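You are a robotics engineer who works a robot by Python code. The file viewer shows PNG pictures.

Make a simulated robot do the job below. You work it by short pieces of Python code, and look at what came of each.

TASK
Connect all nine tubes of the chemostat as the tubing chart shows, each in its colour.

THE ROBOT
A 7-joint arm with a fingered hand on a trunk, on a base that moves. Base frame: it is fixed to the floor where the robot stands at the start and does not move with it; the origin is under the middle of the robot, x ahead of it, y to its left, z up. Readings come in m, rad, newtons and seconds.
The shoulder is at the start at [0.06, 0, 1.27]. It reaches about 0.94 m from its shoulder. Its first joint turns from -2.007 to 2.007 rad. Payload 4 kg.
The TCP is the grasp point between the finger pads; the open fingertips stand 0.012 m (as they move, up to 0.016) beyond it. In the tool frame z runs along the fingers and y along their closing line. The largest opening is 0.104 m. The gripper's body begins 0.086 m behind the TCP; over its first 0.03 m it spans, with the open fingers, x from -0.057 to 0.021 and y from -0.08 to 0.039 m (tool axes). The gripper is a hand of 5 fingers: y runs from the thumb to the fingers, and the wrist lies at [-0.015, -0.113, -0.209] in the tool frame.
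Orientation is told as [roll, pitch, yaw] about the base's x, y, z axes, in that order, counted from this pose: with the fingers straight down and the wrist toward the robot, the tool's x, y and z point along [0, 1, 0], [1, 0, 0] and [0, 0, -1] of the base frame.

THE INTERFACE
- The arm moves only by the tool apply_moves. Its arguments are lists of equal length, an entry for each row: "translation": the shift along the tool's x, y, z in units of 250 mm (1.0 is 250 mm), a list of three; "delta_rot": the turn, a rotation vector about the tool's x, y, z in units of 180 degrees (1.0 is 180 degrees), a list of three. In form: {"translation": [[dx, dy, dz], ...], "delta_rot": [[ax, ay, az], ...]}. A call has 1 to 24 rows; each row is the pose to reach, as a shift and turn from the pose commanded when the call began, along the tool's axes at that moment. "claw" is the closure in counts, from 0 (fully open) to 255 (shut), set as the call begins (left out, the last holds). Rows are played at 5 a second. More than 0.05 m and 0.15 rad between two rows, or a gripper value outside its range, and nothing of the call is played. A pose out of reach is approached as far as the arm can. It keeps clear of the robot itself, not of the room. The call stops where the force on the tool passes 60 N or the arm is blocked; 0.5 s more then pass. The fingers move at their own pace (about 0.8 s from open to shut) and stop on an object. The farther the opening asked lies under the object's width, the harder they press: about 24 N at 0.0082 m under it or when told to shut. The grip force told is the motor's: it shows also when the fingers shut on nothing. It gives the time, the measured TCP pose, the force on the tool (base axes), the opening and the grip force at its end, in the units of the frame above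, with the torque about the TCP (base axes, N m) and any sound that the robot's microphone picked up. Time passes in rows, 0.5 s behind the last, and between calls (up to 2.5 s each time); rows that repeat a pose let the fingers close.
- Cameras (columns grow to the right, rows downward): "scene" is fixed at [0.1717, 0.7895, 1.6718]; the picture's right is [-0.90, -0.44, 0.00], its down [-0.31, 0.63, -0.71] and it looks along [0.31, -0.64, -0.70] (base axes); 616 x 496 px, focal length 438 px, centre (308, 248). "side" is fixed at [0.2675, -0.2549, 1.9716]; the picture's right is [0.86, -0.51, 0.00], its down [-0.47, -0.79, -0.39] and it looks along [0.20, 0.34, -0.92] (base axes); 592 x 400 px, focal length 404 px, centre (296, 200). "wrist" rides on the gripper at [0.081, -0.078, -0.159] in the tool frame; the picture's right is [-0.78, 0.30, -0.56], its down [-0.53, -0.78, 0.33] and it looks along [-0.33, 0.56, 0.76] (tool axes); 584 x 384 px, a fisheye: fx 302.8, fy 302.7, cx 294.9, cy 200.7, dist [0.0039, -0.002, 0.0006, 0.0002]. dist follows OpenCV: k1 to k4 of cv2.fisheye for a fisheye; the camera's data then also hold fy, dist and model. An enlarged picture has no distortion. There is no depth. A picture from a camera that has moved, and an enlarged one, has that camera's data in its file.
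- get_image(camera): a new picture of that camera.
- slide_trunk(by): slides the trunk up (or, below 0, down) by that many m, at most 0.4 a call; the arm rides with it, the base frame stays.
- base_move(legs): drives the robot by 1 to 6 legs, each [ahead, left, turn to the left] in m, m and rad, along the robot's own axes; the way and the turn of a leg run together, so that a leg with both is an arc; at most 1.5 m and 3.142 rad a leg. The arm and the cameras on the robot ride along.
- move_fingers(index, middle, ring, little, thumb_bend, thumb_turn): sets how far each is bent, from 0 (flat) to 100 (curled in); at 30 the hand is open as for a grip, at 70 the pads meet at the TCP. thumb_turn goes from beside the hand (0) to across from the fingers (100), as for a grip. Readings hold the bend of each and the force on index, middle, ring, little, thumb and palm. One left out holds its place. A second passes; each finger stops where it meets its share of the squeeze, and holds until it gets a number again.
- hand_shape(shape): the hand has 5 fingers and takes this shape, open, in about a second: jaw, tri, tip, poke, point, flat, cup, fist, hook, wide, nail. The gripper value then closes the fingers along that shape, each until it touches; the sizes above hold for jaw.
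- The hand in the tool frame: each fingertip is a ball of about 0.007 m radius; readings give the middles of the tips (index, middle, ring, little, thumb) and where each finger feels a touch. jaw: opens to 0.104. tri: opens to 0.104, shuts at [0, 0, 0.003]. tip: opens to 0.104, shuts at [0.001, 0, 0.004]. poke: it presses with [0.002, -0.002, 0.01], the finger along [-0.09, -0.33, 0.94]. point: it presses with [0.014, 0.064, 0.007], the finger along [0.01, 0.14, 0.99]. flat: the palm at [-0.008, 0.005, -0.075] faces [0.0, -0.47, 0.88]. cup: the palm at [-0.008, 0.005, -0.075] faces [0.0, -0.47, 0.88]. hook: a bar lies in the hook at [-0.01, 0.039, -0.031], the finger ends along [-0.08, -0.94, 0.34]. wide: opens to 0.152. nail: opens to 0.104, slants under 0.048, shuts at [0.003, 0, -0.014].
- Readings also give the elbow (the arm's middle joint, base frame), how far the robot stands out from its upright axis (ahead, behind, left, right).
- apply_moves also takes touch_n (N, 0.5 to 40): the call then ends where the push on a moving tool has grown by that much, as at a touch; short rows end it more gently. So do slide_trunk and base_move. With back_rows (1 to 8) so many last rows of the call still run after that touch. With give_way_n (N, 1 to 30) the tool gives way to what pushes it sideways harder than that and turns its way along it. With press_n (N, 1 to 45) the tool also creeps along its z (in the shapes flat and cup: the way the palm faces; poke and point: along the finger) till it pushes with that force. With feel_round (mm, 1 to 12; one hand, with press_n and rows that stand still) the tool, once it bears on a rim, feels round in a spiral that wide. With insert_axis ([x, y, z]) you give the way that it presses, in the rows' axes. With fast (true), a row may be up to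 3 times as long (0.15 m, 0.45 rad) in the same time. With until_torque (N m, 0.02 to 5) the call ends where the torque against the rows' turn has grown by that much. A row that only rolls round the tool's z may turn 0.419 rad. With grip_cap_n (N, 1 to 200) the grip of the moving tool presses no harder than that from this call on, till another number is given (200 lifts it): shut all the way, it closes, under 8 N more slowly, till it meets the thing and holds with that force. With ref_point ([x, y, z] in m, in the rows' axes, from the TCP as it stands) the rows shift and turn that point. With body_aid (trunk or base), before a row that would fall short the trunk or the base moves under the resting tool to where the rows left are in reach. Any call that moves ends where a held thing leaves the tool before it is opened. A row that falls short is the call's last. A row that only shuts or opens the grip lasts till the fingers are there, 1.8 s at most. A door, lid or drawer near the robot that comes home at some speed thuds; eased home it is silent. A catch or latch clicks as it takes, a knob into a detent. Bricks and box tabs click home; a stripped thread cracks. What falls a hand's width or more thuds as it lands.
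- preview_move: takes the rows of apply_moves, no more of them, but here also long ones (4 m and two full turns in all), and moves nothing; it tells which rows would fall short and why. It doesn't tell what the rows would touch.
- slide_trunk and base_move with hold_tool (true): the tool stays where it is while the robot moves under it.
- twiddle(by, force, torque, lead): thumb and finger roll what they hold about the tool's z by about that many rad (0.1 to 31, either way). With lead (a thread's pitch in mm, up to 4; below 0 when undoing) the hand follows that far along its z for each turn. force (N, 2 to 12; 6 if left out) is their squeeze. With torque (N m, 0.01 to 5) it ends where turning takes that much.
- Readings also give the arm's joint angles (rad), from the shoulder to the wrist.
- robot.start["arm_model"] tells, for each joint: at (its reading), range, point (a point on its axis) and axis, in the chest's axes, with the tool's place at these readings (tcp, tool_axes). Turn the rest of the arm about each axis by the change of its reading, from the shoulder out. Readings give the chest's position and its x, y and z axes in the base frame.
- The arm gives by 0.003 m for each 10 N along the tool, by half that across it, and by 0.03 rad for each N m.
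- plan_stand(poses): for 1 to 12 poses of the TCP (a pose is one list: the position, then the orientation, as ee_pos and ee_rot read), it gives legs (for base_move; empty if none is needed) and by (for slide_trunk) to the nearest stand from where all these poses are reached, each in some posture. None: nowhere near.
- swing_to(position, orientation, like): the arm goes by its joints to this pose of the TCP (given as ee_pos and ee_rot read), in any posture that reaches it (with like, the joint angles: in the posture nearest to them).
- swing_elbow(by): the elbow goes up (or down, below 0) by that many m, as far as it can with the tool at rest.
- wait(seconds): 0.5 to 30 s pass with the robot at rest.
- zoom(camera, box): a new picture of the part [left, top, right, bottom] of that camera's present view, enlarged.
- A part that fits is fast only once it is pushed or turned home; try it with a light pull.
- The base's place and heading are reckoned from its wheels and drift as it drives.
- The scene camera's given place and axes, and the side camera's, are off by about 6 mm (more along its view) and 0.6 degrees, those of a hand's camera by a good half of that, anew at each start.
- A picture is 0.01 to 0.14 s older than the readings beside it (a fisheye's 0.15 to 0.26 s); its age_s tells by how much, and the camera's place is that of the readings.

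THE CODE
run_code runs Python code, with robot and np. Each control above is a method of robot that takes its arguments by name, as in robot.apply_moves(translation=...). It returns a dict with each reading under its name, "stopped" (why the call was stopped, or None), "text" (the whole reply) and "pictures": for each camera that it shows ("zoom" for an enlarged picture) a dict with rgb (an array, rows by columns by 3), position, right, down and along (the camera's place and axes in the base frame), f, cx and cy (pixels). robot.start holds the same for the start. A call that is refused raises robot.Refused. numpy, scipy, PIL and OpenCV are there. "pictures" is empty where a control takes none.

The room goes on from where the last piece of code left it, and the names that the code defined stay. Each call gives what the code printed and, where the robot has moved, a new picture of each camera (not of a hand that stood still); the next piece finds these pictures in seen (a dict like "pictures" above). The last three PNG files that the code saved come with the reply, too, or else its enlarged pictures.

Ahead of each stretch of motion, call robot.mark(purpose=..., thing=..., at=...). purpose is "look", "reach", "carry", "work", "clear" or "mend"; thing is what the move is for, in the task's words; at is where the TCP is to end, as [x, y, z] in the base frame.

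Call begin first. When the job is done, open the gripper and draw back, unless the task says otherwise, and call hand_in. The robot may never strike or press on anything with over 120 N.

Request:
begin()

```text
The code runs in /workdir/runs/start0.
time: 0.0
ee_pos: [0.2497, 0.4949, 1.1438]
ee_rot: [-0.002, 0.0, 0.0]
contact_force: [0.1, 0.7, 0.2]
torque: [0.02, -0.01, 0.03]
width: 0.1036
grasp_force: 0.1
shape: jaw
bend: [30.0, 30.0, 30.0, 30.0, 30.0, 97.0]
finger forces: [0.1, 0.0, 0.1, 0.0, 0.0, 0.0]
fingertips: [[0.0058, 0.0586, 0.0026], [-0.0115, 0.0584, 0.0039], [-0.0273, 0.0589, -0.0004], [-0.0433, 0.0571, -0.0195], [0.0004, -0.0588, 0.0016]]
joint angles: [-1.765, 0.66, -0.496, 1.59, -0.447, 0.871, 1.658]
elbow: [0.019, 0.2131, 1.5449]
trunk travel left (down, up): [-0.85, 0.14]
robot x, y, heading: [-0.0033, 0.0017, 0.003]
stands out: [0.325, 0.276, 0.529, 0.276]
chest position: [0.0008, 0.0035, 1.2698]
chest axes: [[1.0, 0.0, -0.0001], [0.0, 1.0, -0.0023], [0.0001, 0.0023, 1.0]]
at 0 s; pictures: scene, wrist, side
```

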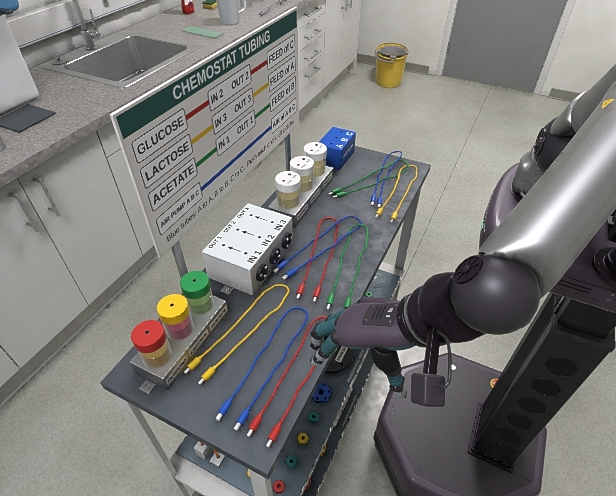

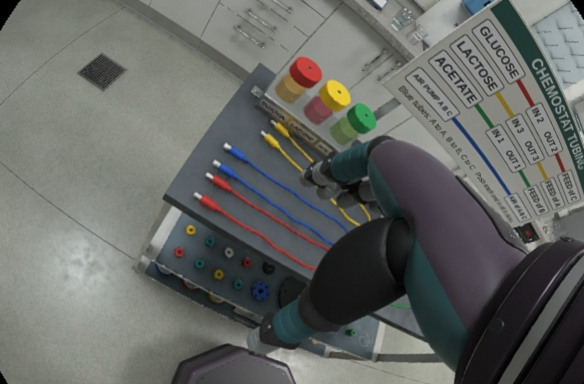

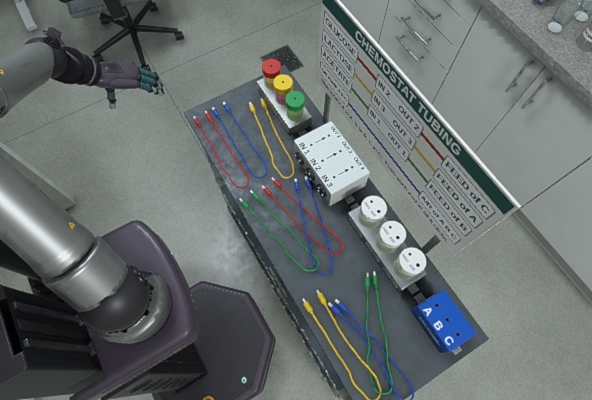

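```python
import numpy as np, cv2, json
from PIL import Image
print({k:(v if k not in('pictures','text') else None) for k,v in robot.start.items()})
for c,p in robot.start['pictures'].items():
    print(c,{k:v for k,v in p.items() if k!='rgb'})
r=robot.zoom(camera='scene',box=[100,0,320,260])
r=robot.zoom(camera='scene',box=[180,120,360,310])
r=robot.zoom(camera='side',box=[330,180,500,370])
```

```text
{'stopped': None, 'text': None, 'time': 0.0, 'ee_pos': [0.2497, 0.4949, 1.1438], 'ee_rot': [-0.002, 0.0, 0.0], 'contact_force': [0.1, 0.7, 0.2], 'torque': [0.02, -0.01, 0.03], 'width': 0.1036, 'grasp_force': 0.1, 'shape': 'jaw', 'bend': [30.0, 30.0, 30.0, 30.0, 30.0, 97.0], 'finger forces': [0.1, 0.0, 0.1, 0.0, 0.0, 0.0], 'fingertips': [[0.0058, 0.0586, 0.0026], [-0.0115, 0.0584, 0.0039], [-0.0273, 0.0589, -0.0004], [-0.0433, 0.0571, -0.0195], [0.0004, -0.0588, 0.0016]], 'joint angles': [-1.765, 0.66, -0.496, 1.59, -0.447, 0.871, 1.658], 'elbow': [0.019, 0.2131, 1.5449], 'trunk travel left (down, up)': [-0.85, 0.14], 'robot x, y, heading': [-0.0033, 0.0017, 0.003], 'stands out': [0.325, 0.276, 0.529, 0.276], 'chest position': [0.0008, 0.0035, 1.2698], 'chest axes': [[1.0, 0.0, -0.0001], [0.0, 1.0, -0.0023], [0.0001, 0.0023, 1.0]], 'pictures': None, 'arm_model': {'at': [-1.76453, 0.65904, -0.49498, 1.59034, -0.4468, 0.87022, 1.65824], 'range': [[-1.95477, 1.95477], [-0.31416, 2.70526], [-2.56563, 2.56563], [0.03491, 2.6529], [-2.86234, 2.86234], [-2.00713, 2.00713], [-3.00197, 3.00197]], 'point': [[0.0599, -0.0027, -0.0999], [0.0598, -0.0029, 0.0001], [0.0475, 0.06, 0.0833], [0.0185, 0.2067, 0.2773], [0.056, 0.2922, 0.2154], [0.1356, 0.474, 0.0839], [0.1777, 0.4742, 0.028]], 'axis': [[0.0001, 0.0023, -1.0], [-0.9813, -0.1925, -0.0006], [-0.118, 0.5991, 0.792], [-0.9358, 0.1998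, -0.2905], [0.3345, 0.7635, -0.5525], [-0.7957, -0.0853, -0.5996], [0.6016, 0.0029, -0.7988]], 'slides': [False, False, False, False, False, False, False], 'tcp': [0.249, 0.4897, -0.1253], 'tool_axes': [[-0.0001, 1.0, 0.0035], [1.0, 0.0001, -0.0002], [-0.0002, 0.0035, -1.0]]}}
scene {'position': array([0.1717, 0.7895, 1.6718]), 'right': array([-0.8977, -0.4406,  0.    ]), 'down': array([-0.309 ,  0.6296, -0.7128]), 'along': array([ 0.314 , -0.6399, -0.7014]), 'f': 437.7, 'cx': 308.0, 'cy': 248.0, 'age_s': 0.023}
wrist {'position': array([0.171 , 0.5772, 1.3009]), 'right': array([ 0.2957, -0.7757,  0.5576]), 'down': array([-0.7767, -0.535 , -0.3326]), 'along': array([ 0.5563, -0.3347, -0.7606]), 'f': 302.8, 'cx': 294.9, 'cy': 200.7, 'fy': 302.7, 'dist': array([ 0.0039, -0.002 ,  0.0006,  0.0002]), 'model': 'fisheye', 'age_s': 0.248}
side {'position': array([ 0.2675, -0.2549,  1.9716]), 'right': array([ 0.8577, -0.5142,  0.    ]), 'down': array([-0.4726, -0.7884, -0.3937]), 'along': array([ 0.2024,  0.3377, -0.9192]), 'f': 403.6, 'cx': 296.0, 'cy': 200.0, 'age_s': 0.048}
at 0 s; pictures: 002_zoom.png, 003_zoom.png, 004_zoom.png
```

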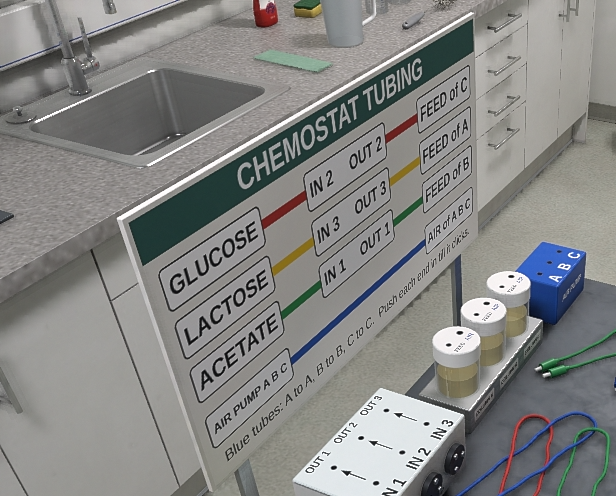

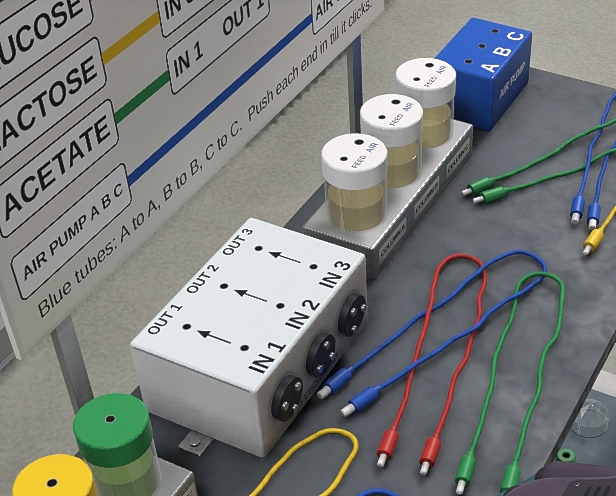

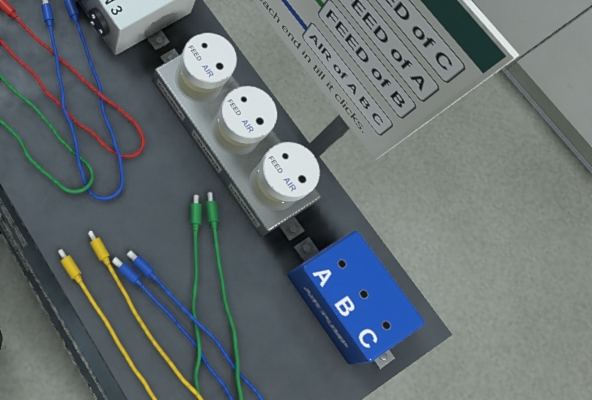

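```python
r=robot.zoom(camera='scene',box=[120,260,250,400])
r=robot.zoom(camera='scene',box=[260,130,360,230])
r=robot.zoom(camera='scene',box=[170,270,350,460])
```

```text
at 0 s; pictures: 005_zoom.png, 006_zoom.png, 007_zoom.png
```

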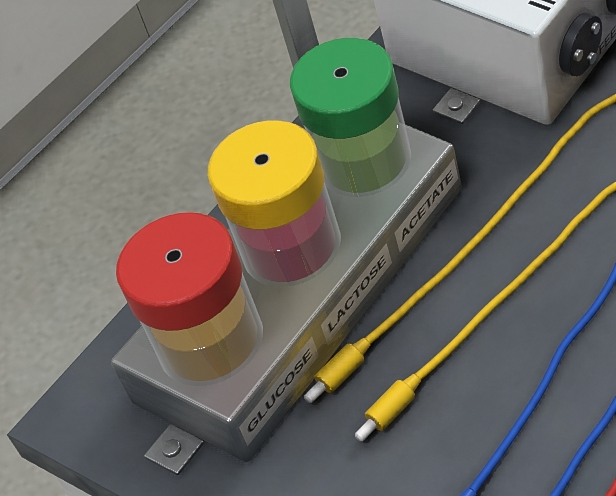

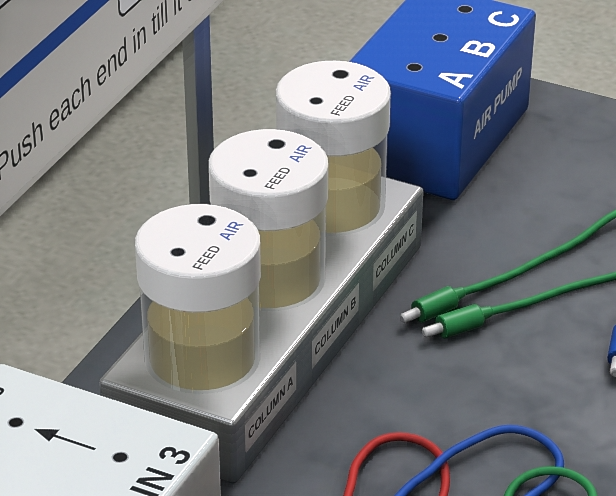

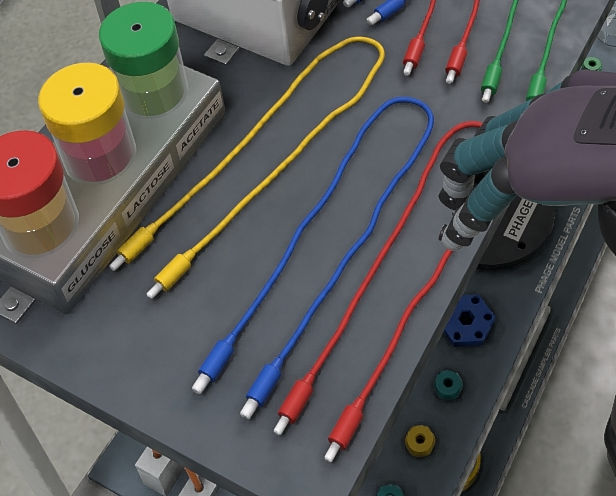

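```python
r=robot.zoom(camera='scene',box=[320,130,440,240])
r=robot.zoom(camera='side',box=[180,50,340,200])
r=robot.zoom(camera='side',box=[225,160,375,290])
```

```text
at 0 s; pictures: 008_zoom.png, 009_zoom.png, 010_zoom.png
```

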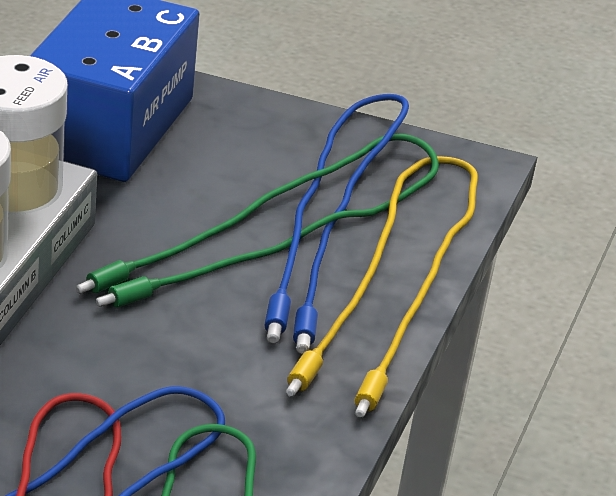

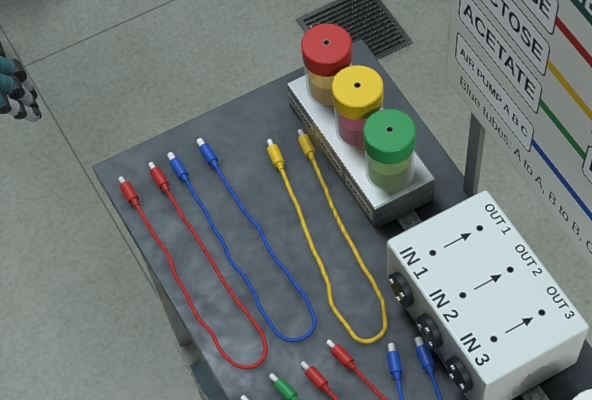

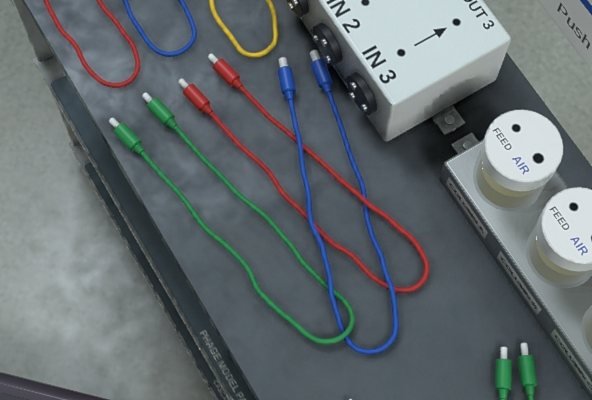

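```python
import os
from scipy.spatial.transform import Rotation as Rot
np.set_printoptions(precision=4,suppress=True,linewidth=160)
Z={}
def zoom(cam,box,name=None):
    r=robot.zoom(camera=cam,box=[float(b) for b in box])
    p=r['pictures']['zoom']
    p['cam']=cam
    if name: Z[name]=p
    return p
p=zoom('scene',[200,190,300,290],'s_pump')
print({k:v for k,v in p.items() if k!='rgb'},p['rgb'].shape)
p=zoom('side',[285,120,380,205],'d_pump')
print({k:v for k,v in p.items() if k!='rgb'},p['rgb'].shape)
p=zoom('side',[345,190,445,290],'d_col')
print({k:v for k,v in p.items() if k!='rgb'},p['rgb'].shape)
print(os.listdir('.'))
print([m for m in dir(robot) if not m.startswith('_')])
```

```text
{'position': array([0.1717, 0.7895, 1.6718]), 'right': array([-0.8977, -0.4406,  0.    ]), 'down': array([-0.309 ,  0.6296, -0.7128]), 'along': array([ 0.314 , -0.6399, -0.7014]), 'f': 2171.2, 'cx': 595.7, 'cy': 287.7, 'age_s': 0.023, 'cam': 'scene'} (496, 616, 3)
{'position': array([ 0.2675, -0.2549,  1.9716]), 'right': array([ 0.8577, -0.5142,  0.    ]), 'down': array([-0.4726, -0.7884, -0.3937]), 'along': array([ 0.2024,  0.3377, -0.9192]), 'f': 1899.4, 'cx': 124.2, 'cy': 376.5, 'age_s': 0.048, 'cam': 'side'} (400, 592, 3)
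{'position': array([ 0.2675, -0.2549,  1.9716]), 'right': array([ 0.8577, -0.5142,  0.    ]), 'down': array([-0.4726, -0.7884, -0.3937]), 'along': array([ 0.2024,  0.3377, -0.9192]), 'f': 1614.5, 'cx': -100.0, 'cy': 40.0, 'age_s': 0.048, 'cam': 'side'} (400, 592, 3)
['now.json', '.link', '.new', '.mark', '.shown', 'printed.txt', 'pics']
['Refused', 'start']
at 0 s; pictures: 011_zoom.png, 012_zoom.png, 013_zoom.png
```

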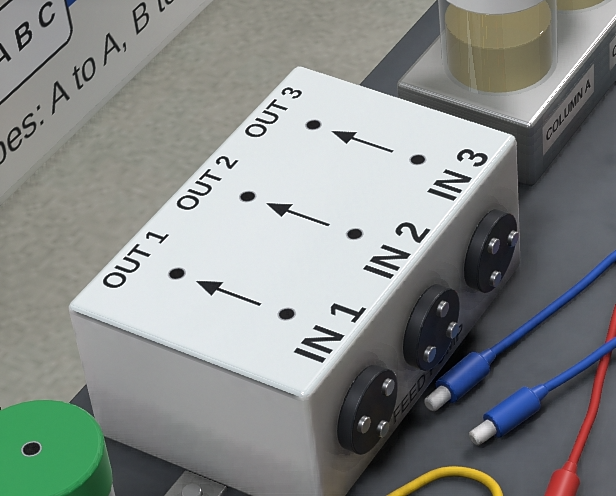

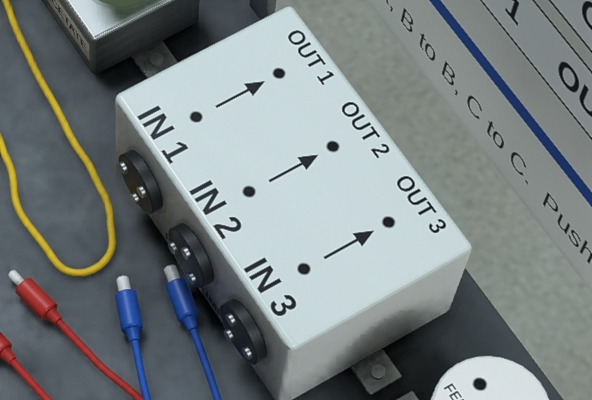

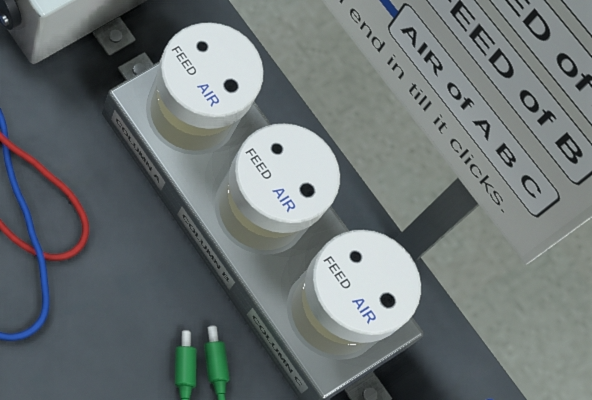

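```python
from scipy import ndimage as ndi
from scipy.optimize import least_squares
P0=robot.start['pictures']
def camR(p): return np.array([p['right'],p['down'],p['along']]).T
def orth(R):
    u,s,vt=np.linalg.svd(R); return u@vt
def pix2n(p,uv):
    "normalised direction in the camera frame"
    u,v=uv
    x=(u-p['cx'])/p['f']; y=(v-p['cy'])/p.get('fy',p['f'])
    if p.get('model')=='fisheye':
        td=np.hypot(x,y); k=p['dist']; t=td
        for _ in range(10):
            t=td/(1+k[0]*t**2+k[1]*t**4+k[2]*t**6+k[3]*t**8)
        d=np.array([x/max(td,1e-9)*np.sin(t),y/max(td,1e-9)*np.sin(t),np.cos(t)])
        return d
    d=np.array([x,y,1.]); return d/np.linalg.norm(d)
def n2pix(p,d):
    d=np.asarray(d,float)
    if p.get('model')=='fisheye':
        r=np.hypot(d[0],d[1]); t=np.arctan2(r,d[2]); k=p['dist']
        td=t*(1+k[0]*t**2+k[1]*t**4+k[2]*t**6+k[3]*t**8)
        return np.array([p['cx']+p['f']*td*d[0]/max(r,1e-9),p['cy']+p.get('fy',p['f'])*td*d[1]/max(r,1e-9)])
    return np.array([p['cx']+p['f']*d[0]/d[2],p['cy']+p['f']*d[1]/d[2]])
def ray(p,uv): return np.array(p['position']), orth(camR(p))@pix2n(p,uv)
def tri_rays(rs):
    A=np.zeros((3,3)); b=np.zeros(3)
    for o,d in rs:
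        M=np.eye(3)-np.outer(d,d); A+=M; b+=M@o
    X=np.linalg.solve(A,b)
    return X,[np.linalg.norm(np.cross(X-o,d)) for o,d in rs]
def zbox(cam,uv,mag=6):
    H,W=P0[cam]['rgb'].shape[:2]
    w,h=W/mag,H/mag
    l=min(max(uv[0]-w/2,0),W-w); t=min(max(uv[1]-h/2,0),H-h)
    return [l,t,l+w,t+h]
def darkblob(p,uv,rad=14,chan='max'):
    im=p['rgb'].astype(float); g=im.max(2)
    u,v=int(round(uv[0])),int(round(uv[1]))
    s=g[v-rad:v+rad+1,u-rad:u+rad+1]
    sm=ndi.gaussian_filter(s,2); iy,ix=np.unravel_index(sm.argmin(),sm.shape)
    u+=ix-rad; v+=iy-rad
    s=g[v-rad:v+rad+1,u-rad:u+rad+1]
    lo=ndi.gaussian_filter(s,1).min(); hi=np.percentile(s,70)
    m=s<lo+0.35*(hi-lo); lab,n=ndi.label(m); m=lab==lab[rad,rad]
    m=ndi.binary_fill_holes(m)
    yy,xx=np.nonzero(m)
    return np.array([xx.mean()+u-rad+.5,yy.mean()+v-rad+.5]),m.sum()
def z2base(p,uv): return n2pix(P0[p['cam']],pix2n(p,uv))
def base2z(p,uv): return n2pix(p,pix2n(P0[p['cam']],uv))
# rough places in the plain pictures
rough={
'GLU':((147.5,333),(272,66)),'LAC':((172.5,304),(283.5,82)),'ACE':((194.8,280.5),(296,98.5)),
}
sp,dp,dc=Z['s_pump'],Z['d_pump'],Z['d_col']
for n,a,b in [('IN1',(287,314),(196,117)),('IN2',(354,234),(249,191)),('IN3',(418,160),(304,269)),('OUT1',(177,273),(279,73)),('OUT2',(247,196),(333,147)),('OUT3',(314,125),(388,222))]:
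    rough[n]=(z2base(sp,a),z2base(dp,b))
sc=zoom('scene',[260,130,360,230]); da=zoom('side',[330,180,500,370])
for n,a,b in [('FA',(177,252),(202,46)),('AA',(206,220),(231,86)),('FB',(250,173),(277,148)),('AB',(276,144),(307,190)),('FC',(316,101),(355,257)),('AC',(340,74),(388,300))]:
    rough[n]=(z2base(sc,a),z2base(dc,b))
for n,a,b in [('PA',(415,67),(342,263)),('PB',(440,38),(364,294)),('PC',(464,9),(386,325))]:
    rough[n]=(z2base(sc,a),z2base(da,b))
OBS={}  # name -> {cam: direction in the camera frame}
tiles=[]
for n,(a,b) in rough.items():
    OBS[n]={}
    row=[]
    for cam,uv in (('scene',a),('side',b)):
        p=zoom(cam,zbox(cam,uv)); c,ar=darkblob(p,base2z(p,uv))
        OBS[n][cam]=pix2n(p,c)
        u,v=int(c[0]),int(c[1]); t=cv2.resize(p['rgb'][v-20:v+20,u-20:u+20].copy(),None,fx=3,fy=3,interpolation=cv2.INTER_CUBIC)
        cv2.circle(t,(int((c[0]-u+20)*3),int((c[1]-v+20)*3)),2,(255,0,255),-1); row.append(t)
    tiles.append(np.vstack(row))
    X,e=tri_rays([(P0[c]['position'],orth(camR(P0[c]))@OBS[n][c]) for c in('scene','side')])
    print(n,X,np.round(e,4))
Image.fromarray(np.vstack([np.hstack(tiles[:9]),np.hstack(tiles[9:])])).save('holes.png')
```

```text
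GLU [0.6361 0.5092 1.0132] [0.0045 0.0045]
LAC [0.636  0.44   1.0128] [0.0047 0.0047]
ACE [0.6358 0.3706 1.0124] [0.0048 0.0048]
IN1 [0.6059 0.2322 0.9778] [0.0053 0.0053]
IN2 [0.6057 0.1727 0.9776] [0.0055 0.0055]
IN3 [0.6057 0.1132 0.9772] [0.0057 0.0057]
OUT1 [0.6652 0.232  0.978 ] [0.0055 0.0055]
OUT2 [0.6652 0.1725 0.9776] [0.0056 0.0056]
OUT3 [0.665  0.1131 0.9773] [0.0058 0.0058]
FA [ 0.6381 -0.0079  1.0104] [0.006 0.006]
AA [ 0.6381 -0.0396  1.0102] [0.0061 0.0061]
FB [ 0.638  -0.0892  1.0099] [0.0062 0.0062]
AB [ 0.638  -0.1209  1.0097] [0.0063 0.0063]
FC [ 0.6379 -0.1705  1.0094] [0.0065 0.0065]
AC [ 0.6379 -0.2023  1.0092] [0.0066 0.0066]
PA [ 0.6347 -0.3031  0.96  ] [0.007 0.007]
PB [ 0.6347 -0.3427  0.9596] [0.0071 0.0071]
PC [ 0.6346 -0.3824  0.9594] [0.0072 0.0072]
at 0 s; pictures: holes.png
```

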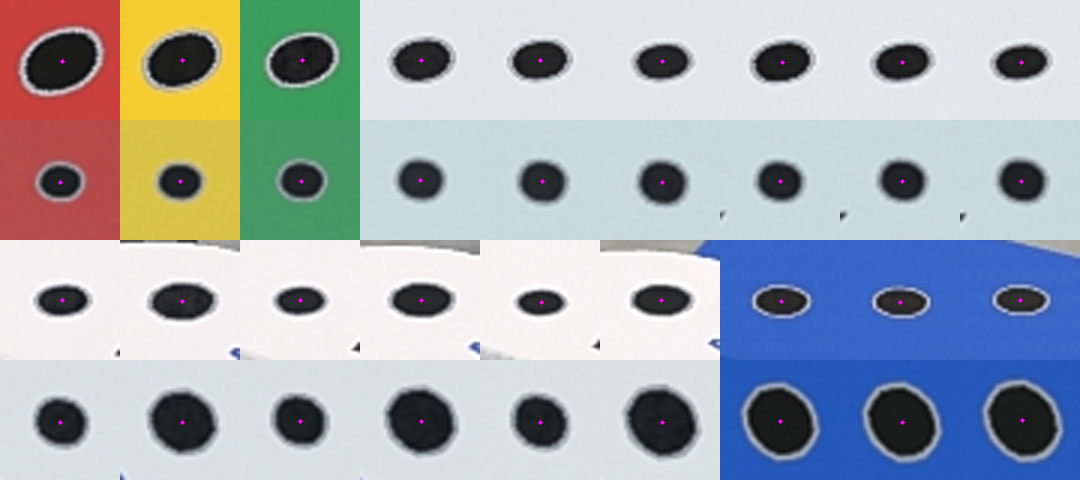

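```python
p=zoom('scene',[200,385,300,465],'s_L')
p=zoom('side',[180,85,280,152],'d_L')
p=zoom('wrist',[170,50,390,230],'w0')
print({k:v for k,v in p.items() if k!='rgb'})
```

```text
{'position': array([0.171 , 0.5772, 1.3009]), 'right': array([ 0.2957, -0.7757,  0.5576]), 'down': array([-0.7767, -0.535 , -0.3326]), 'along': array([ 0.5563, -0.3347, -0.7606]), 'f': 698.2, 'cx': 335.5, 'cy': 458.4, 'age_s': 0.248, 'cam': 'wrist'}
at 0 s; pictures: 052_zoom.png, 053_zoom.png, 054_zoom.png
```

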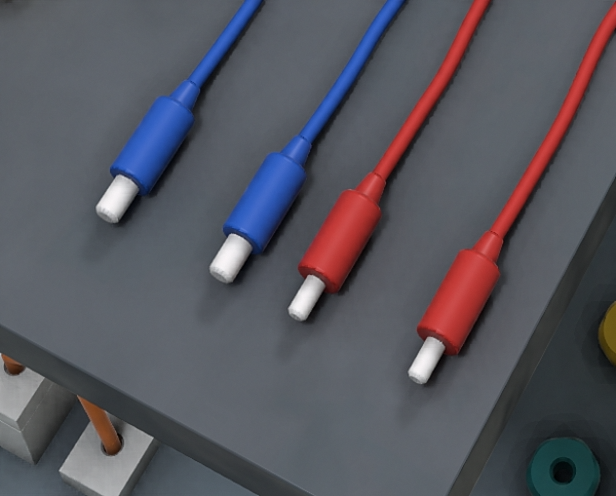

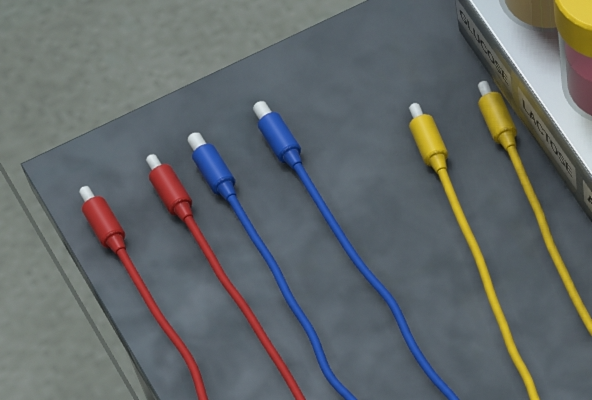

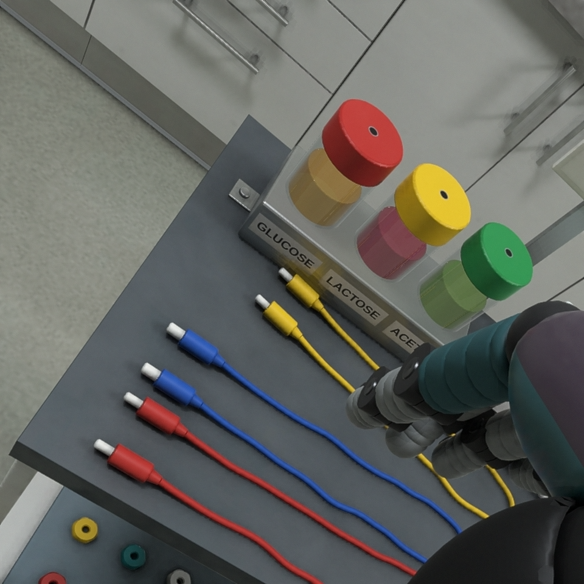

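```python
p=zoom('side',[232,165,332,232],'d_M')
p=zoom('side',[290,262,390,329],'d_R')
p=zoom('scene',[265,240,367,322],'s_M')
```

```text
at 0 s; pictures: 055_zoom.png, 056_zoom.png, 057_zoom.png
```

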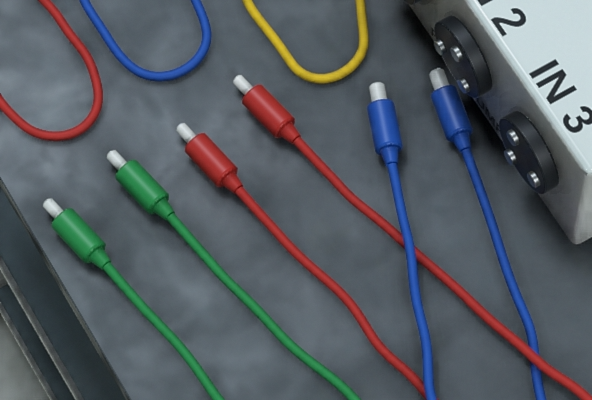

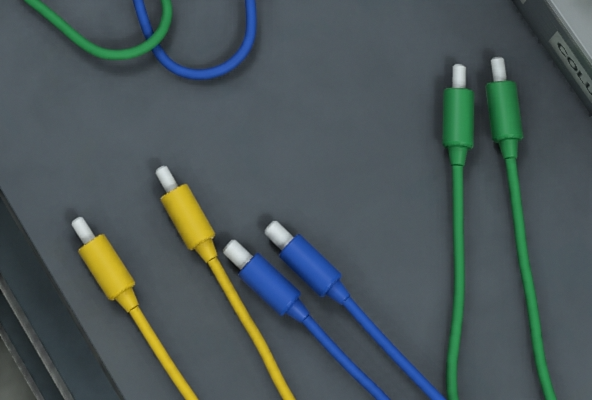

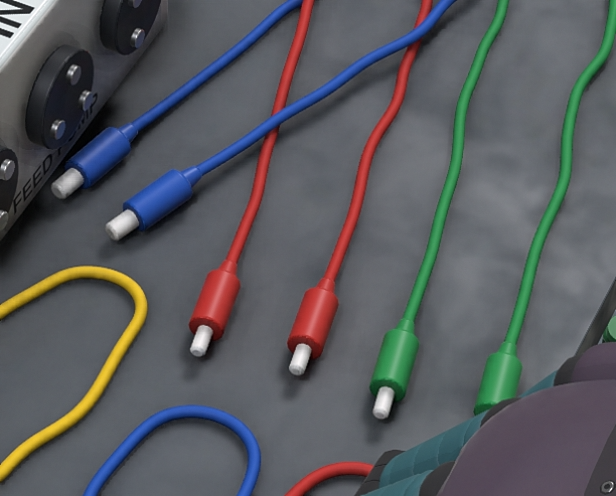

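```python
p=zoom('side',[265,205,365,282],'d_Mx')
p=zoom('side',[330,325,430,400],'d_Rx')
p=zoom('scene',[325,145,427,227],'s_R')
```

```text
at 0 s; pictures: 058_zoom.png, 059_zoom.png, 060_zoom.png
```

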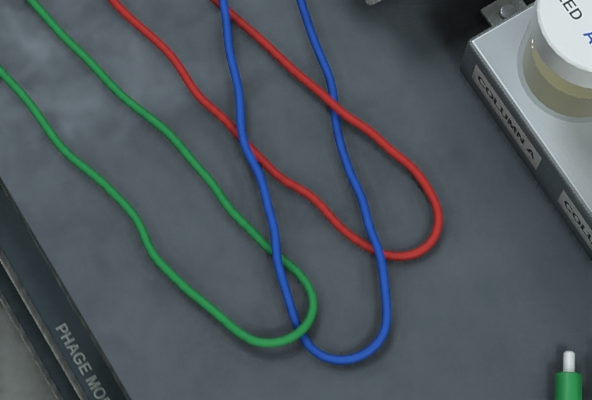

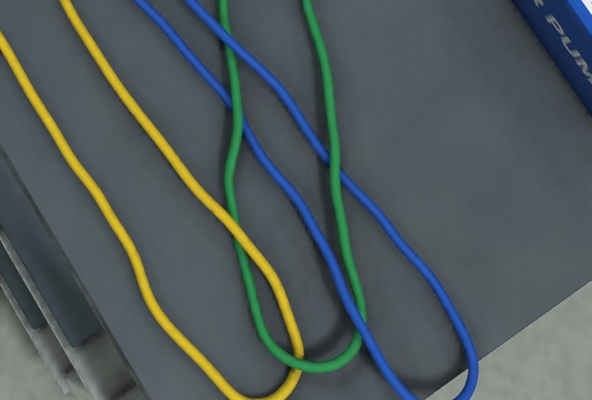

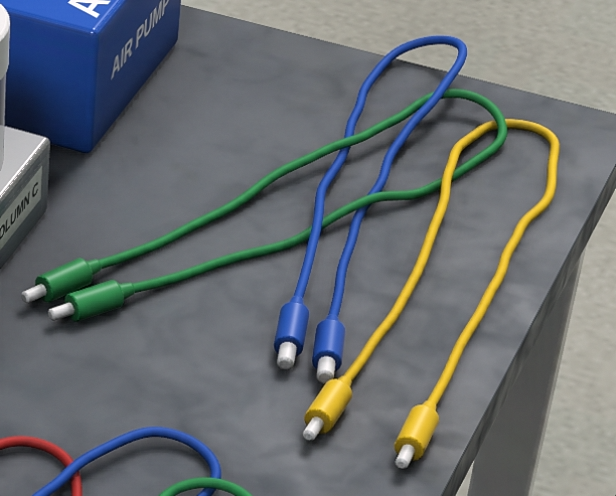

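```python
# ---- camera corrections (rotation vector, shift; both in the camera's own frame)
CAL={c:np.zeros(6) for c in('scene','side','wrist')}
def cpose(p,cal=None):
    d=(cal or CAL)[p['cam']]; R=orth(camR(p))
    return np.array(p['position'])+R@d[3:], R@Rot.from_rotvec(d[:3]).as_matrix()
def proj(p,X,cal=None):
    o,R=cpose(p,cal); D=(np.atleast_2d(X)-o)@R
    if p.get('model')=='fisheye': out=np.array([n2pix(p,d) for d in D])
    else: out=np.c_[p['cx']+p['f']*D[:,0]/D[:,2],p['cy']+p['f']*D[:,1]/D[:,2]]
    return out[0] if np.ndim(X)==1 else out
def ray(p,uv,cal=None):
    o,R=cpose(p,cal); return o,R@pix2n(p,uv)
def onz(p,uv,z):
    o,d=ray(p,uv); return o+d*(z-o[2])/d[2]
for c in P0: P0[c]['cam']=c
def cscore(rgb,col):
    im=rgb.astype(np.float32); R,G,B=im[...,0],im[...,1],im[...,2]; s=im.max(2)+25
    if col=='R': return (R-np.maximum(G,B))/s
    if col=='Y': return (np.minimum(R,G)-B)/s
    if col=='G': return (G-np.maximum(R,B))/s
    if col=='B': return (B-np.maximum(R,G))/s
def cmask(rgb,col): return cscore(rgb,col)>{'R':.25,'Y':.3,'G':.17,'B':.25}[col]
def whiteblob(p,uv,rad=22):
    g=p['rgb'].astype(float).min(2); u,v=int(uv[0]),int(uv[1])
    g=np.pad(g,rad,mode='edge'); s=g[v:v+2*rad+1,u:u+2*rad+1]
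    hi=np.percentile(s,98); lo=np.percentile(s,40)
    m=s>lo+0.3*(hi-lo); lab,n=ndi.label(m)
    if n==0: return None
    cs=ndi.center_of_mass(m,lab,range(1,n+1)); ar=ndi.sum(m,lab,range(1,n+1))
    k=np.argmin([np.hypot(c[0]-rad,c[1]-rad)-0.5*np.sqrt(a) for c,a in zip(cs,ar)])
    return np.array([cs[k][1]+u-rad+.5,cs[k][0]+v-rad+.5])
tips={ # name: {zoom: rough pixel of the white tip}
'RLa':{'s_L':(426,360),'d_L':(87,193),'w0':(104,447)},
'RLb':{'s_L':(306,298),'d_L':(153,161),'w0':(133,400)},
'BLa':{'s_L':(230,258),'d_L':(196,141),'w0':(150,371)},
'BLb':{'s_L':(117,198),'d_L':(262,109),'w0':(175,331)},
'YLa':{'d_L':(416,110),'w0':(262,301),'s_Y':None},
'YLb':{'d_L':(485,88),'w0':(285,274),'s_Y':None},
'GMa':{'d_M':(52,207)},
'GMb':{'d_M':(116,159),'s_M':(383,403)},
'RMa':{'d_M':(186,133),'s_M':(300,359)},
'RMb':{'d_M':(242,84),'s_M':(201,341)},
'BMa':{'d_M':(378,91),'s_M':(122,225)},
'BMb':{'d_M':(439,79),'s_M':(67,183)},
'YRa':{'d_R':(83,230),'s_R':(405,456)},
'YRb':{'d_R':(167,178),'s_R':(313,429)},
'BRa':{'d_R':(237,254),'s_R':(326,369)},
'BRb':{'d_R':(279,234),'s_R':(287,355)},
'GRa':{'d_R':(459,76),'s_R':(62,311)},
'GRb':{'d_R':(498,69),'s_R':(35,293)}}
zoom('scene',[160,330,262,412],'s_Y')
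s5=zoom('scene',[120,260,250,400])
tips['YLa']['s_Y']=base2z(Z['s_Y'],z2base(s5,(365,431))); tips['YLb']['s_Y']=base2z(Z['s_Y'],z2base(s5,(315,393)))
BA=[]  # (name, picture header, pixel, sigma in px)
def hdr(p): return {k:v for k,v in p.items() if k!='rgb'}
for n,d in tips.items():
    for zn,uv in d.items():
        c=whiteblob(Z[zn],uv,rad=30 if zn in('s_L','s_Y') else 20); BA.append((n,hdr(Z[zn]),c,2.0))
for n,d in OBS.items():
    for cam,dirn in d.items():
        h=hdr(P0[cam]); h['f']*=6; h['cx']=h['cy']=0.
        BA.append((n,h,n2pix(h,dirn),0.4))
w=zoom('wrist',[285,55,385,140],'w0b')
for n,uv in (('GLU',(373,131)),('LAC',(444,195)),('ACE',(508,253))):
    c,_=darkblob(w,n2pix(w,pix2n(Z['w0'],uv)),rad=14); BA.append((n,hdr(w),c,0.5)); print(n,c)
HOLES=list(OBS)
groups=[['GLU','LAC','ACE'],['IN1','IN2','IN3','OUT1','OUT2','OUT3'],['FA','AA','FB','AB','FC','AC'],['PA','PB','PC']]
def run_ba(verbose=True,spacing=False):
    global CAL,PT
    names=sorted({b[0] for b in BA if sum(1 for q in BA if q[0]==b[0])>1})
    X0=np.array([tri_rays([ray(h,c) for n,h,c,s in BA if n==m])[0] for m in names])
    idx={n:i for i,n in enumerate(names)}; cams=['scene','side','wrist']
    ob=[(idx[n],h['cam'],np.array(h['position']),orth(camR(h)),pix2n(h,c),s/h['f'],n) for n,h,c,s in BA if n in idx]
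    I=np.array([o[0] for o in ob]); C=np.array([cams.index(o[1]) for o in ob]); O=np.array([o[2] for o in ob]); RR=np.array([o[3] for o in ob]); D=np.array([o[4] for o in ob]); S=np.array([o[5] for o in ob])
    def obres(x):
        cal=x[:18].reshape(3,6); X=x[18:].reshape(-1,3)
        dR=Rot.from_rotvec(cal[:,:3]).as_matrix()
        v=np.einsum('nji,nj->ni',RR,X[I]-O)-cal[C,3:]; v=np.einsum('nji,nj->ni',dR[C],v)
        v/=np.linalg.norm(v,axis=1)[:,None]
        return (v-D)/S[:,None]
    def res(x):
        cal=x[:18].reshape(3,6); X=x[18:].reshape(-1,3); r=[obres(x).ravel()]
        for k,s in enumerate((1,1,.55)):
            r.append(cal[k,:3]/(s*np.radians(.45))); r.append(cal[k,3:]/(s*np.array([.004,.004,.008])))
        for g in groups:
            z=X[[idx[n] for n in g],2]; r.append((z-z.mean())/0.00005)
        z=X[[idx[n] for n in tips if n in idx],2]; r.append((z-z.mean())/0.001)
        if spacing:
            for a,b,d in (('GLU','ACE',.14),('IN1','IN3',.12),('OUT1','OUT3',.12),('FA','FC',.164),('AA','AC',.164),('PA','PC',.08)):
                r.append([(np.linalg.norm(X[idx[a]]-X[idx[b]])-d)/0.0001])
        return np.concatenate(r)
    s=least_squares(res,np.r_[np.concatenate([CAL[c] for c in cams]),X0.ravel()],x_scale=1e-3,loss='soft_l1',f_scale=2.)
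    CAL={c:s.x[6*k:6*k+6] for k,c in enumerate(cams)}; PT={n:s.x[18+3*i:21+3*i] for n,i in idx.items()}
    e=np.linalg.norm(obres(s.x),axis=1)
    if verbose:
        for c in cams: print(c,np.degrees(CAL[c][:3]),CAL[c][3:]*1000)
        print('rms',np.sqrt((e**2).mean()),[(ob[i][6],ob[i][1],round(e[i],1)) for i in np.argsort(-e)[:6]])
run_ba()
for n in PT: print(n,PT[n])
```

```text
GLU [141.5882 138.1324]
LAC [301.8854 282.1823]
ACE [448.9305 413.7715]
scene [ 0.4318 -0.396  -0.2912] [-1.6542  2.6638 -2.1995]
side [-0.2725  0.0316 -0.1715] [ 0.1523 -3.0903 -3.9434]
wrist [-0.1289 -0.0714  0.335 ] [0.8138 1.2646 1.1783]
rms 0.24091970671249516 [('GRa', 'scene', np.float64(0.6)), ('BMa', 'side', np.float64(0.5)), ('BLb', 'side', np.float64(0.5)), ('YLb', 'side', np.float64(0.5)), ('BLa', 'side', np.float64(0.5)), ('ACE', 'wrist', np.float64(0.4))]
AA [ 0.6444 -0.0404  1.012 ]
AB [ 0.6448 -0.122   1.012 ]
AC [ 0.6451 -0.2037  1.012 ]
ACE [0.6399 0.3715 1.0118]
BLa [0.438  0.5464 0.8974]
BLb [0.4777 0.5466 0.8974]
BMa [0.5351 0.192  0.8971]
BMb [0.565  0.1826 0.8971]
BRa [ 0.4281 -0.1638  0.8971]
BRb [ 0.4483 -0.1658  0.897 ]
FA [ 0.6442 -0.0085  1.012 ]
FB [ 0.6446 -0.0902  1.012 ]
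FC [ 0.6449 -0.1718  1.012 ]
GLU [0.6394 0.5108 1.0118]
GMb [0.4055 0.2269 0.8969]
GRa [ 0.5573 -0.1487  0.8967]
GRb [ 0.5746 -0.1554  0.897 ]
IN1 [0.6106 0.2321 0.9781]
IN2 [0.6108 0.1724 0.9781]
IN3 [0.6111 0.1127 0.9781]
LAC [0.6397 0.4412 1.0118]
OUT1 [0.6703 0.2324 0.9781]
OUT2 [0.6705 0.1726 0.9781]
OUT3 [0.6707 0.1129 0.9781]
PA [ 0.6424 -0.3051  0.9634]
PB [ 0.6426 -0.3449  0.9634]
PC [ 0.6427 -0.3847  0.9634]
RLa [0.3723 0.5464 0.8972]
RLb [0.4121 0.5465 0.8972]
RMa [0.4421 0.2222 0.8969]
RMb [0.4795 0.2307 0.897 ]
YLa [0.5495 0.5033 0.8972]
YLb [0.5886 0.497  0.8971]
YRa [ 0.3747 -0.1197  0.8967]
YRb [ 0.4185 -0.1195  0.8967]
at 0 s; pictures: 061_zoom.png, 062_zoom.png, 063_zoom.png
```

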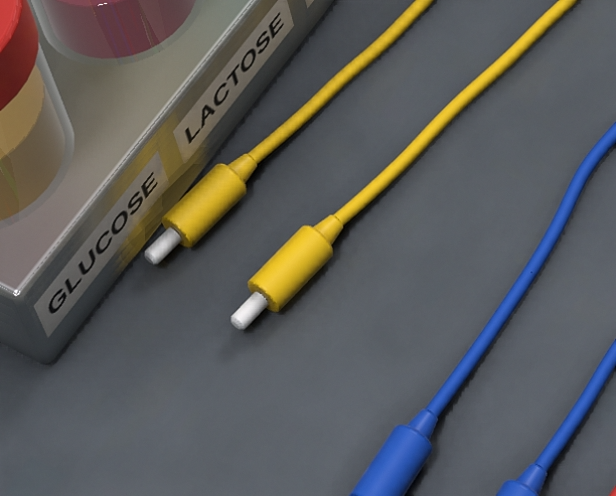

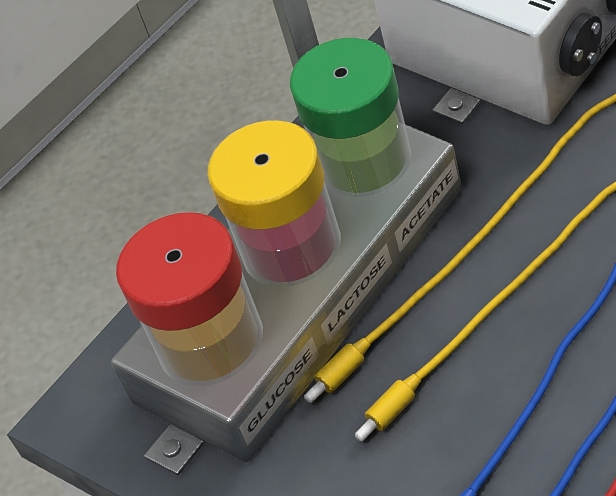

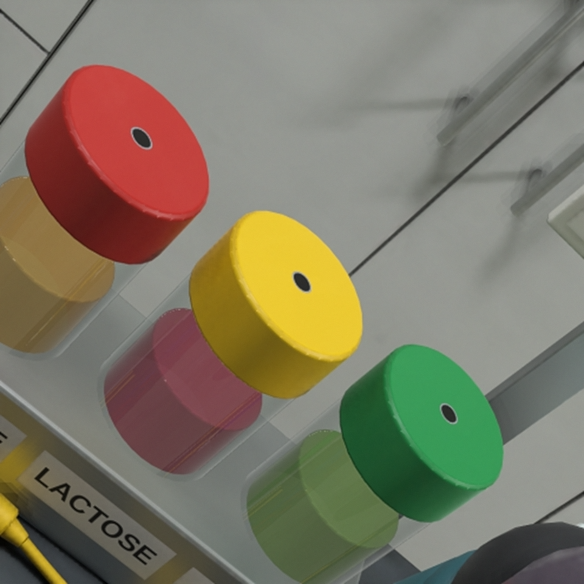

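```python
run_ba(spacing=True)
for n in ('GLU','IN1','OUT3','FA','PC','RLa','YRa'): print(n,PT[n])
DIM=dict(R=.007,L=.013,r=.003,rb=.004,l=.012)
def basis(t):
    a=np.cross(t,[0,0,1.]) if abs(t[2])<.9 else np.cross(t,[1.,0,0]); a/=np.linalg.norm(a); return a,np.cross(t,a)
def sil(p,c,t,R,s0,s1,n=9,arcs=(True,True),fil=0.0008):
    "silhouette points of a cylinder and points a little farther out (3D)"
    o,_=cpose(p); v=o-c; w=v-(v@t)*t; d=np.linalg.norm(w); w/=d; a=np.cross(t,w)
    P=[];N=[];K=[]
    for sg in(1,-1):
        nn=w*(R/d)+sg*a*np.sqrt(1-(R/d)**2)
        for s in np.linspace(s0+.002,s1-.002,n): P.append(c+s*t+R*nn); N.append(nn); K.append(0)
    for k,(s,e) in enumerate(((s0,-1),(s1,1))):
        if not arcs[k]: continue
        facing=((o-c-s*t)@t)*e>0
        ww=-w if facing else w
        for ph in np.radians(arcs[k] if arcs[k] is not True else [-65,-55,-45,45,55,65]):
            q=ww*np.cos(ph)+a*np.sin(ph); P0_=c+(s-e*fil)*t+(R-fil)*q
            vv=o-P0_; vv/=np.linalg.norm(vv); tg=np.cross(t,q); nn=np.cross(tg,vv); nn/=np.linalg.norm(nn)
            if nn@(q+e*t)<0: nn=-nn
            P.append(P0_+fil*nn); N.append(nn); K.append(1+k)
    return np.array(P),np.array(N),np.array(K)
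def edges(p,score,P,N,rng_mm,minstep):
    uv=proj(p,P); n2=proj(p,P+N*1e-3)-uv; sc=np.linalg.norm(n2,axis=1); n2/=sc[:,None]
    out=np.full(len(P),np.nan)
    for i in range(len(P)):
        m=max(4,int(rng_mm*sc[i])); k=np.arange(-m-3,m+3.01,.5); q=uv[i]+k[:,None]*n2[i]-.5
        if q.min()<0 or q[:,0].max()>score.shape[1]-1 or q[:,1].max()>score.shape[0]-1: continue
        s=ndi.map_coordinates(score,[q[:,1],q[:,0]],order=1); g=-ndi.gaussian_filter1d(s,2.,order=1,mode='nearest')
        gw=g*(1-.35*np.abs(k)/(m+3)); j=int(np.argmax(gw[6:-6]))+6
        if s[max(j-6,0)]-s[min(j+6,len(s)-1)]<minstep: continue
        dd=g[j-1]-2*g[j]+g[j+1]; out[i]=k[j]+(.25*(g[j-1]-g[j+1])/dd if dd<0 else 0)
    return uv+np.nan_to_num(out)[:,None]*n2,n2,sc,np.isfinite(out)
def plug_pts(p,c,t,col,D):
    r=D['rb'] if col=='B' else D['r']
    a=sil(p,c,t,D['R'],-D['L'],D['L']); b=sil(p,c,t,r,D['L']+.002,D['L']+D['l'],n=4,arcs=(False,[-50,-25,0,25,50]),fil=.0015)
    return a,b
def fit_plug(ps,c,t,col,prior=None,free=(),rngs=(4,2.5,1.5,1.),tipw=.5,D=None):
    D=dict(D or DIM); c=np.array(c,float); t=np.array(t,float); t/=np.linalg.norm(t)
    sc=[(ndi.gaussian_filter(cscore(p['rgb'],col),.6),ndi.gaussian_filter(np.minimum(p['rgb'].min(2),190)/255.,.6)) for p in ps]
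    for rng in rngs:
        E=[]
        for p,s in zip(ps,sc):
            a,b=plug_pts(p,c,t,col,D); E.append((edges(p,s[0],a[0],a[1],rng,.1),edges(p,s[1],b[0],b[1],rng,.08)))
        a_,b_=basis(t)
        def un(x):
            tt=t+x[3]*a_+x[4]*b_; DD=dict(D)
            for k,f in enumerate(free): DD[f]=D[f]+x[5+k]
            return c+x[:3],tt/np.linalg.norm(tt),DD
        def res(x,pr=True):
            cc,tt,DD=un(x); r=[]
            for p,e in zip(ps,E):
                for m,ee,w in zip(plug_pts(p,cc,tt,col,DD),e,(1,tipw)):
                    r.append((((proj(p,m[0])-ee[0])*ee[1]).sum(1)/ee[2]*w/.15)[ee[3]])
            if pr:
                r.append(x[:3]/.01); r.append(x[3:5]/.3)
                if prior: r.append(np.atleast_1d(prior(cc,tt)))
            return np.concatenate(r)
        s=least_squares(res,np.zeros(5+len(free)),x_scale=[1e-3]*3+[.05]*2+[1e-3]*len(free),loss='cauchy',f_scale=max(1.,rng*1.5))
        r=res(s.x,False); c,t,D=un(s.x)
    return c,t,dict(D=D,n=len(r),inl=int((np.abs(r)<2).sum()),rms=float(np.sqrt(np.mean(np.minimum(r**2,9)))*.15) if len(r) else 9)
def draw_plug(p,c,t,col,im=None):
    im=p['rgb'].copy() if im is None else im
    for m in plug_pts(p,c,t,col,DIM):
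        for u in proj(p,m[0]): cv2.circle(im,(int((u[0]-.5)*4),int((u[1]-.5)*4)),4,(255,0,255),-1,cv2.LINE_AA,2)
    return im
def look_at(cam,X,mag=6):
    h=dict(CUR[cam]); h['cam']=cam; uv=proj(h,np.array(X,float)); return zoom(cam,zbox(cam,uv,mag))
CUR={c:hdr(P0[c]) for c in P0}
for n in ('RLa','BLb','YLa'):
    ps=[look_at(c,PT[n]-[0,.015,0]) for c in('scene','side','wrist')]
    c,t,i=fit_plug(ps,PT[n]-[0,.019,0],[0,1,0],n[0],free=('R','L','l','rb' if n[0]=='B' else 'r'))
    print(n,c,t,i)
```

```text
scene [ 0.4319 -0.3993 -0.2669] [-2.0059  2.8162 -4.4234]
side [-0.2716  0.0569 -0.1563] [ 1.3783 -1.7522 -7.4537]
wrist [-0.1387 -0.1025  0.3345] [0.3931 1.2068 0.8353]
rms 0.2476992167563273 [('GRa', 'scene', np.float64(0.6)), ('BMa', 'side', np.float64(0.5)), ('BLb', 'side', np.float64(0.5)), ('YLb', 'side', np.float64(0.5)), ('BLa', 'side', np.float64(0.5)), ('BMb', 'side', np.float64(0.5))]
GLU [0.6414 0.5111 1.0102]
IN1 [0.6123 0.2312 0.9763]
OUT3 [0.6727 0.1114 0.9763]
FA [ 0.646  -0.0106  1.0105]
PC [ 0.6444 -0.3885  0.9616]
RLa [0.373  0.5469 0.895 ]
YRa [ 0.3752 -0.1222  0.8945]
RLa [0.3735 0.5275 0.8928] [ 0.0026  1.     -0.002 ] {'D': {'R': np.float64(0.006935585870642702), 'L': np.float64(0.012941419820498658), 'r': np.float64(0.002812902139239063), 'rb': 0.004, 'l': np.float64(0.011919670390074535)}, 'n': 129, 'inl': 104, 'rms': 0.21777116539154448}
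BLb [0.4795 0.5277 0.8932] [-0.0003  0.9999  0.0143] {'D': {'R': np.float64(0.006865882923286764), 'L': np.float64(0.012877340142880415), 'r': 0.003, 'rb': np.float64(0.003706156626840624), 'l': np.float64(0.011760446876820181)}, 'n': 129, 'inl': 103, 'rms': 0.21100077836952177}
YLa [0.5486 0.4843 0.8934] [0.1569 0.9876 0.0035] {'D': {'R': np.float64(0.006982011960091278), 'L': np.float64(0.013079716464086722), 'r': np.float64(0.002779911083174571), 'rb': 0.004, 'l': np.float64(0.011601214169990614)}, 'n': 129, 'inl': 111, 'rms': 0.19606796317343259}
at 0 s; pictures: 070_zoom.png, 071_zoom.png, 072_zoom.png
```

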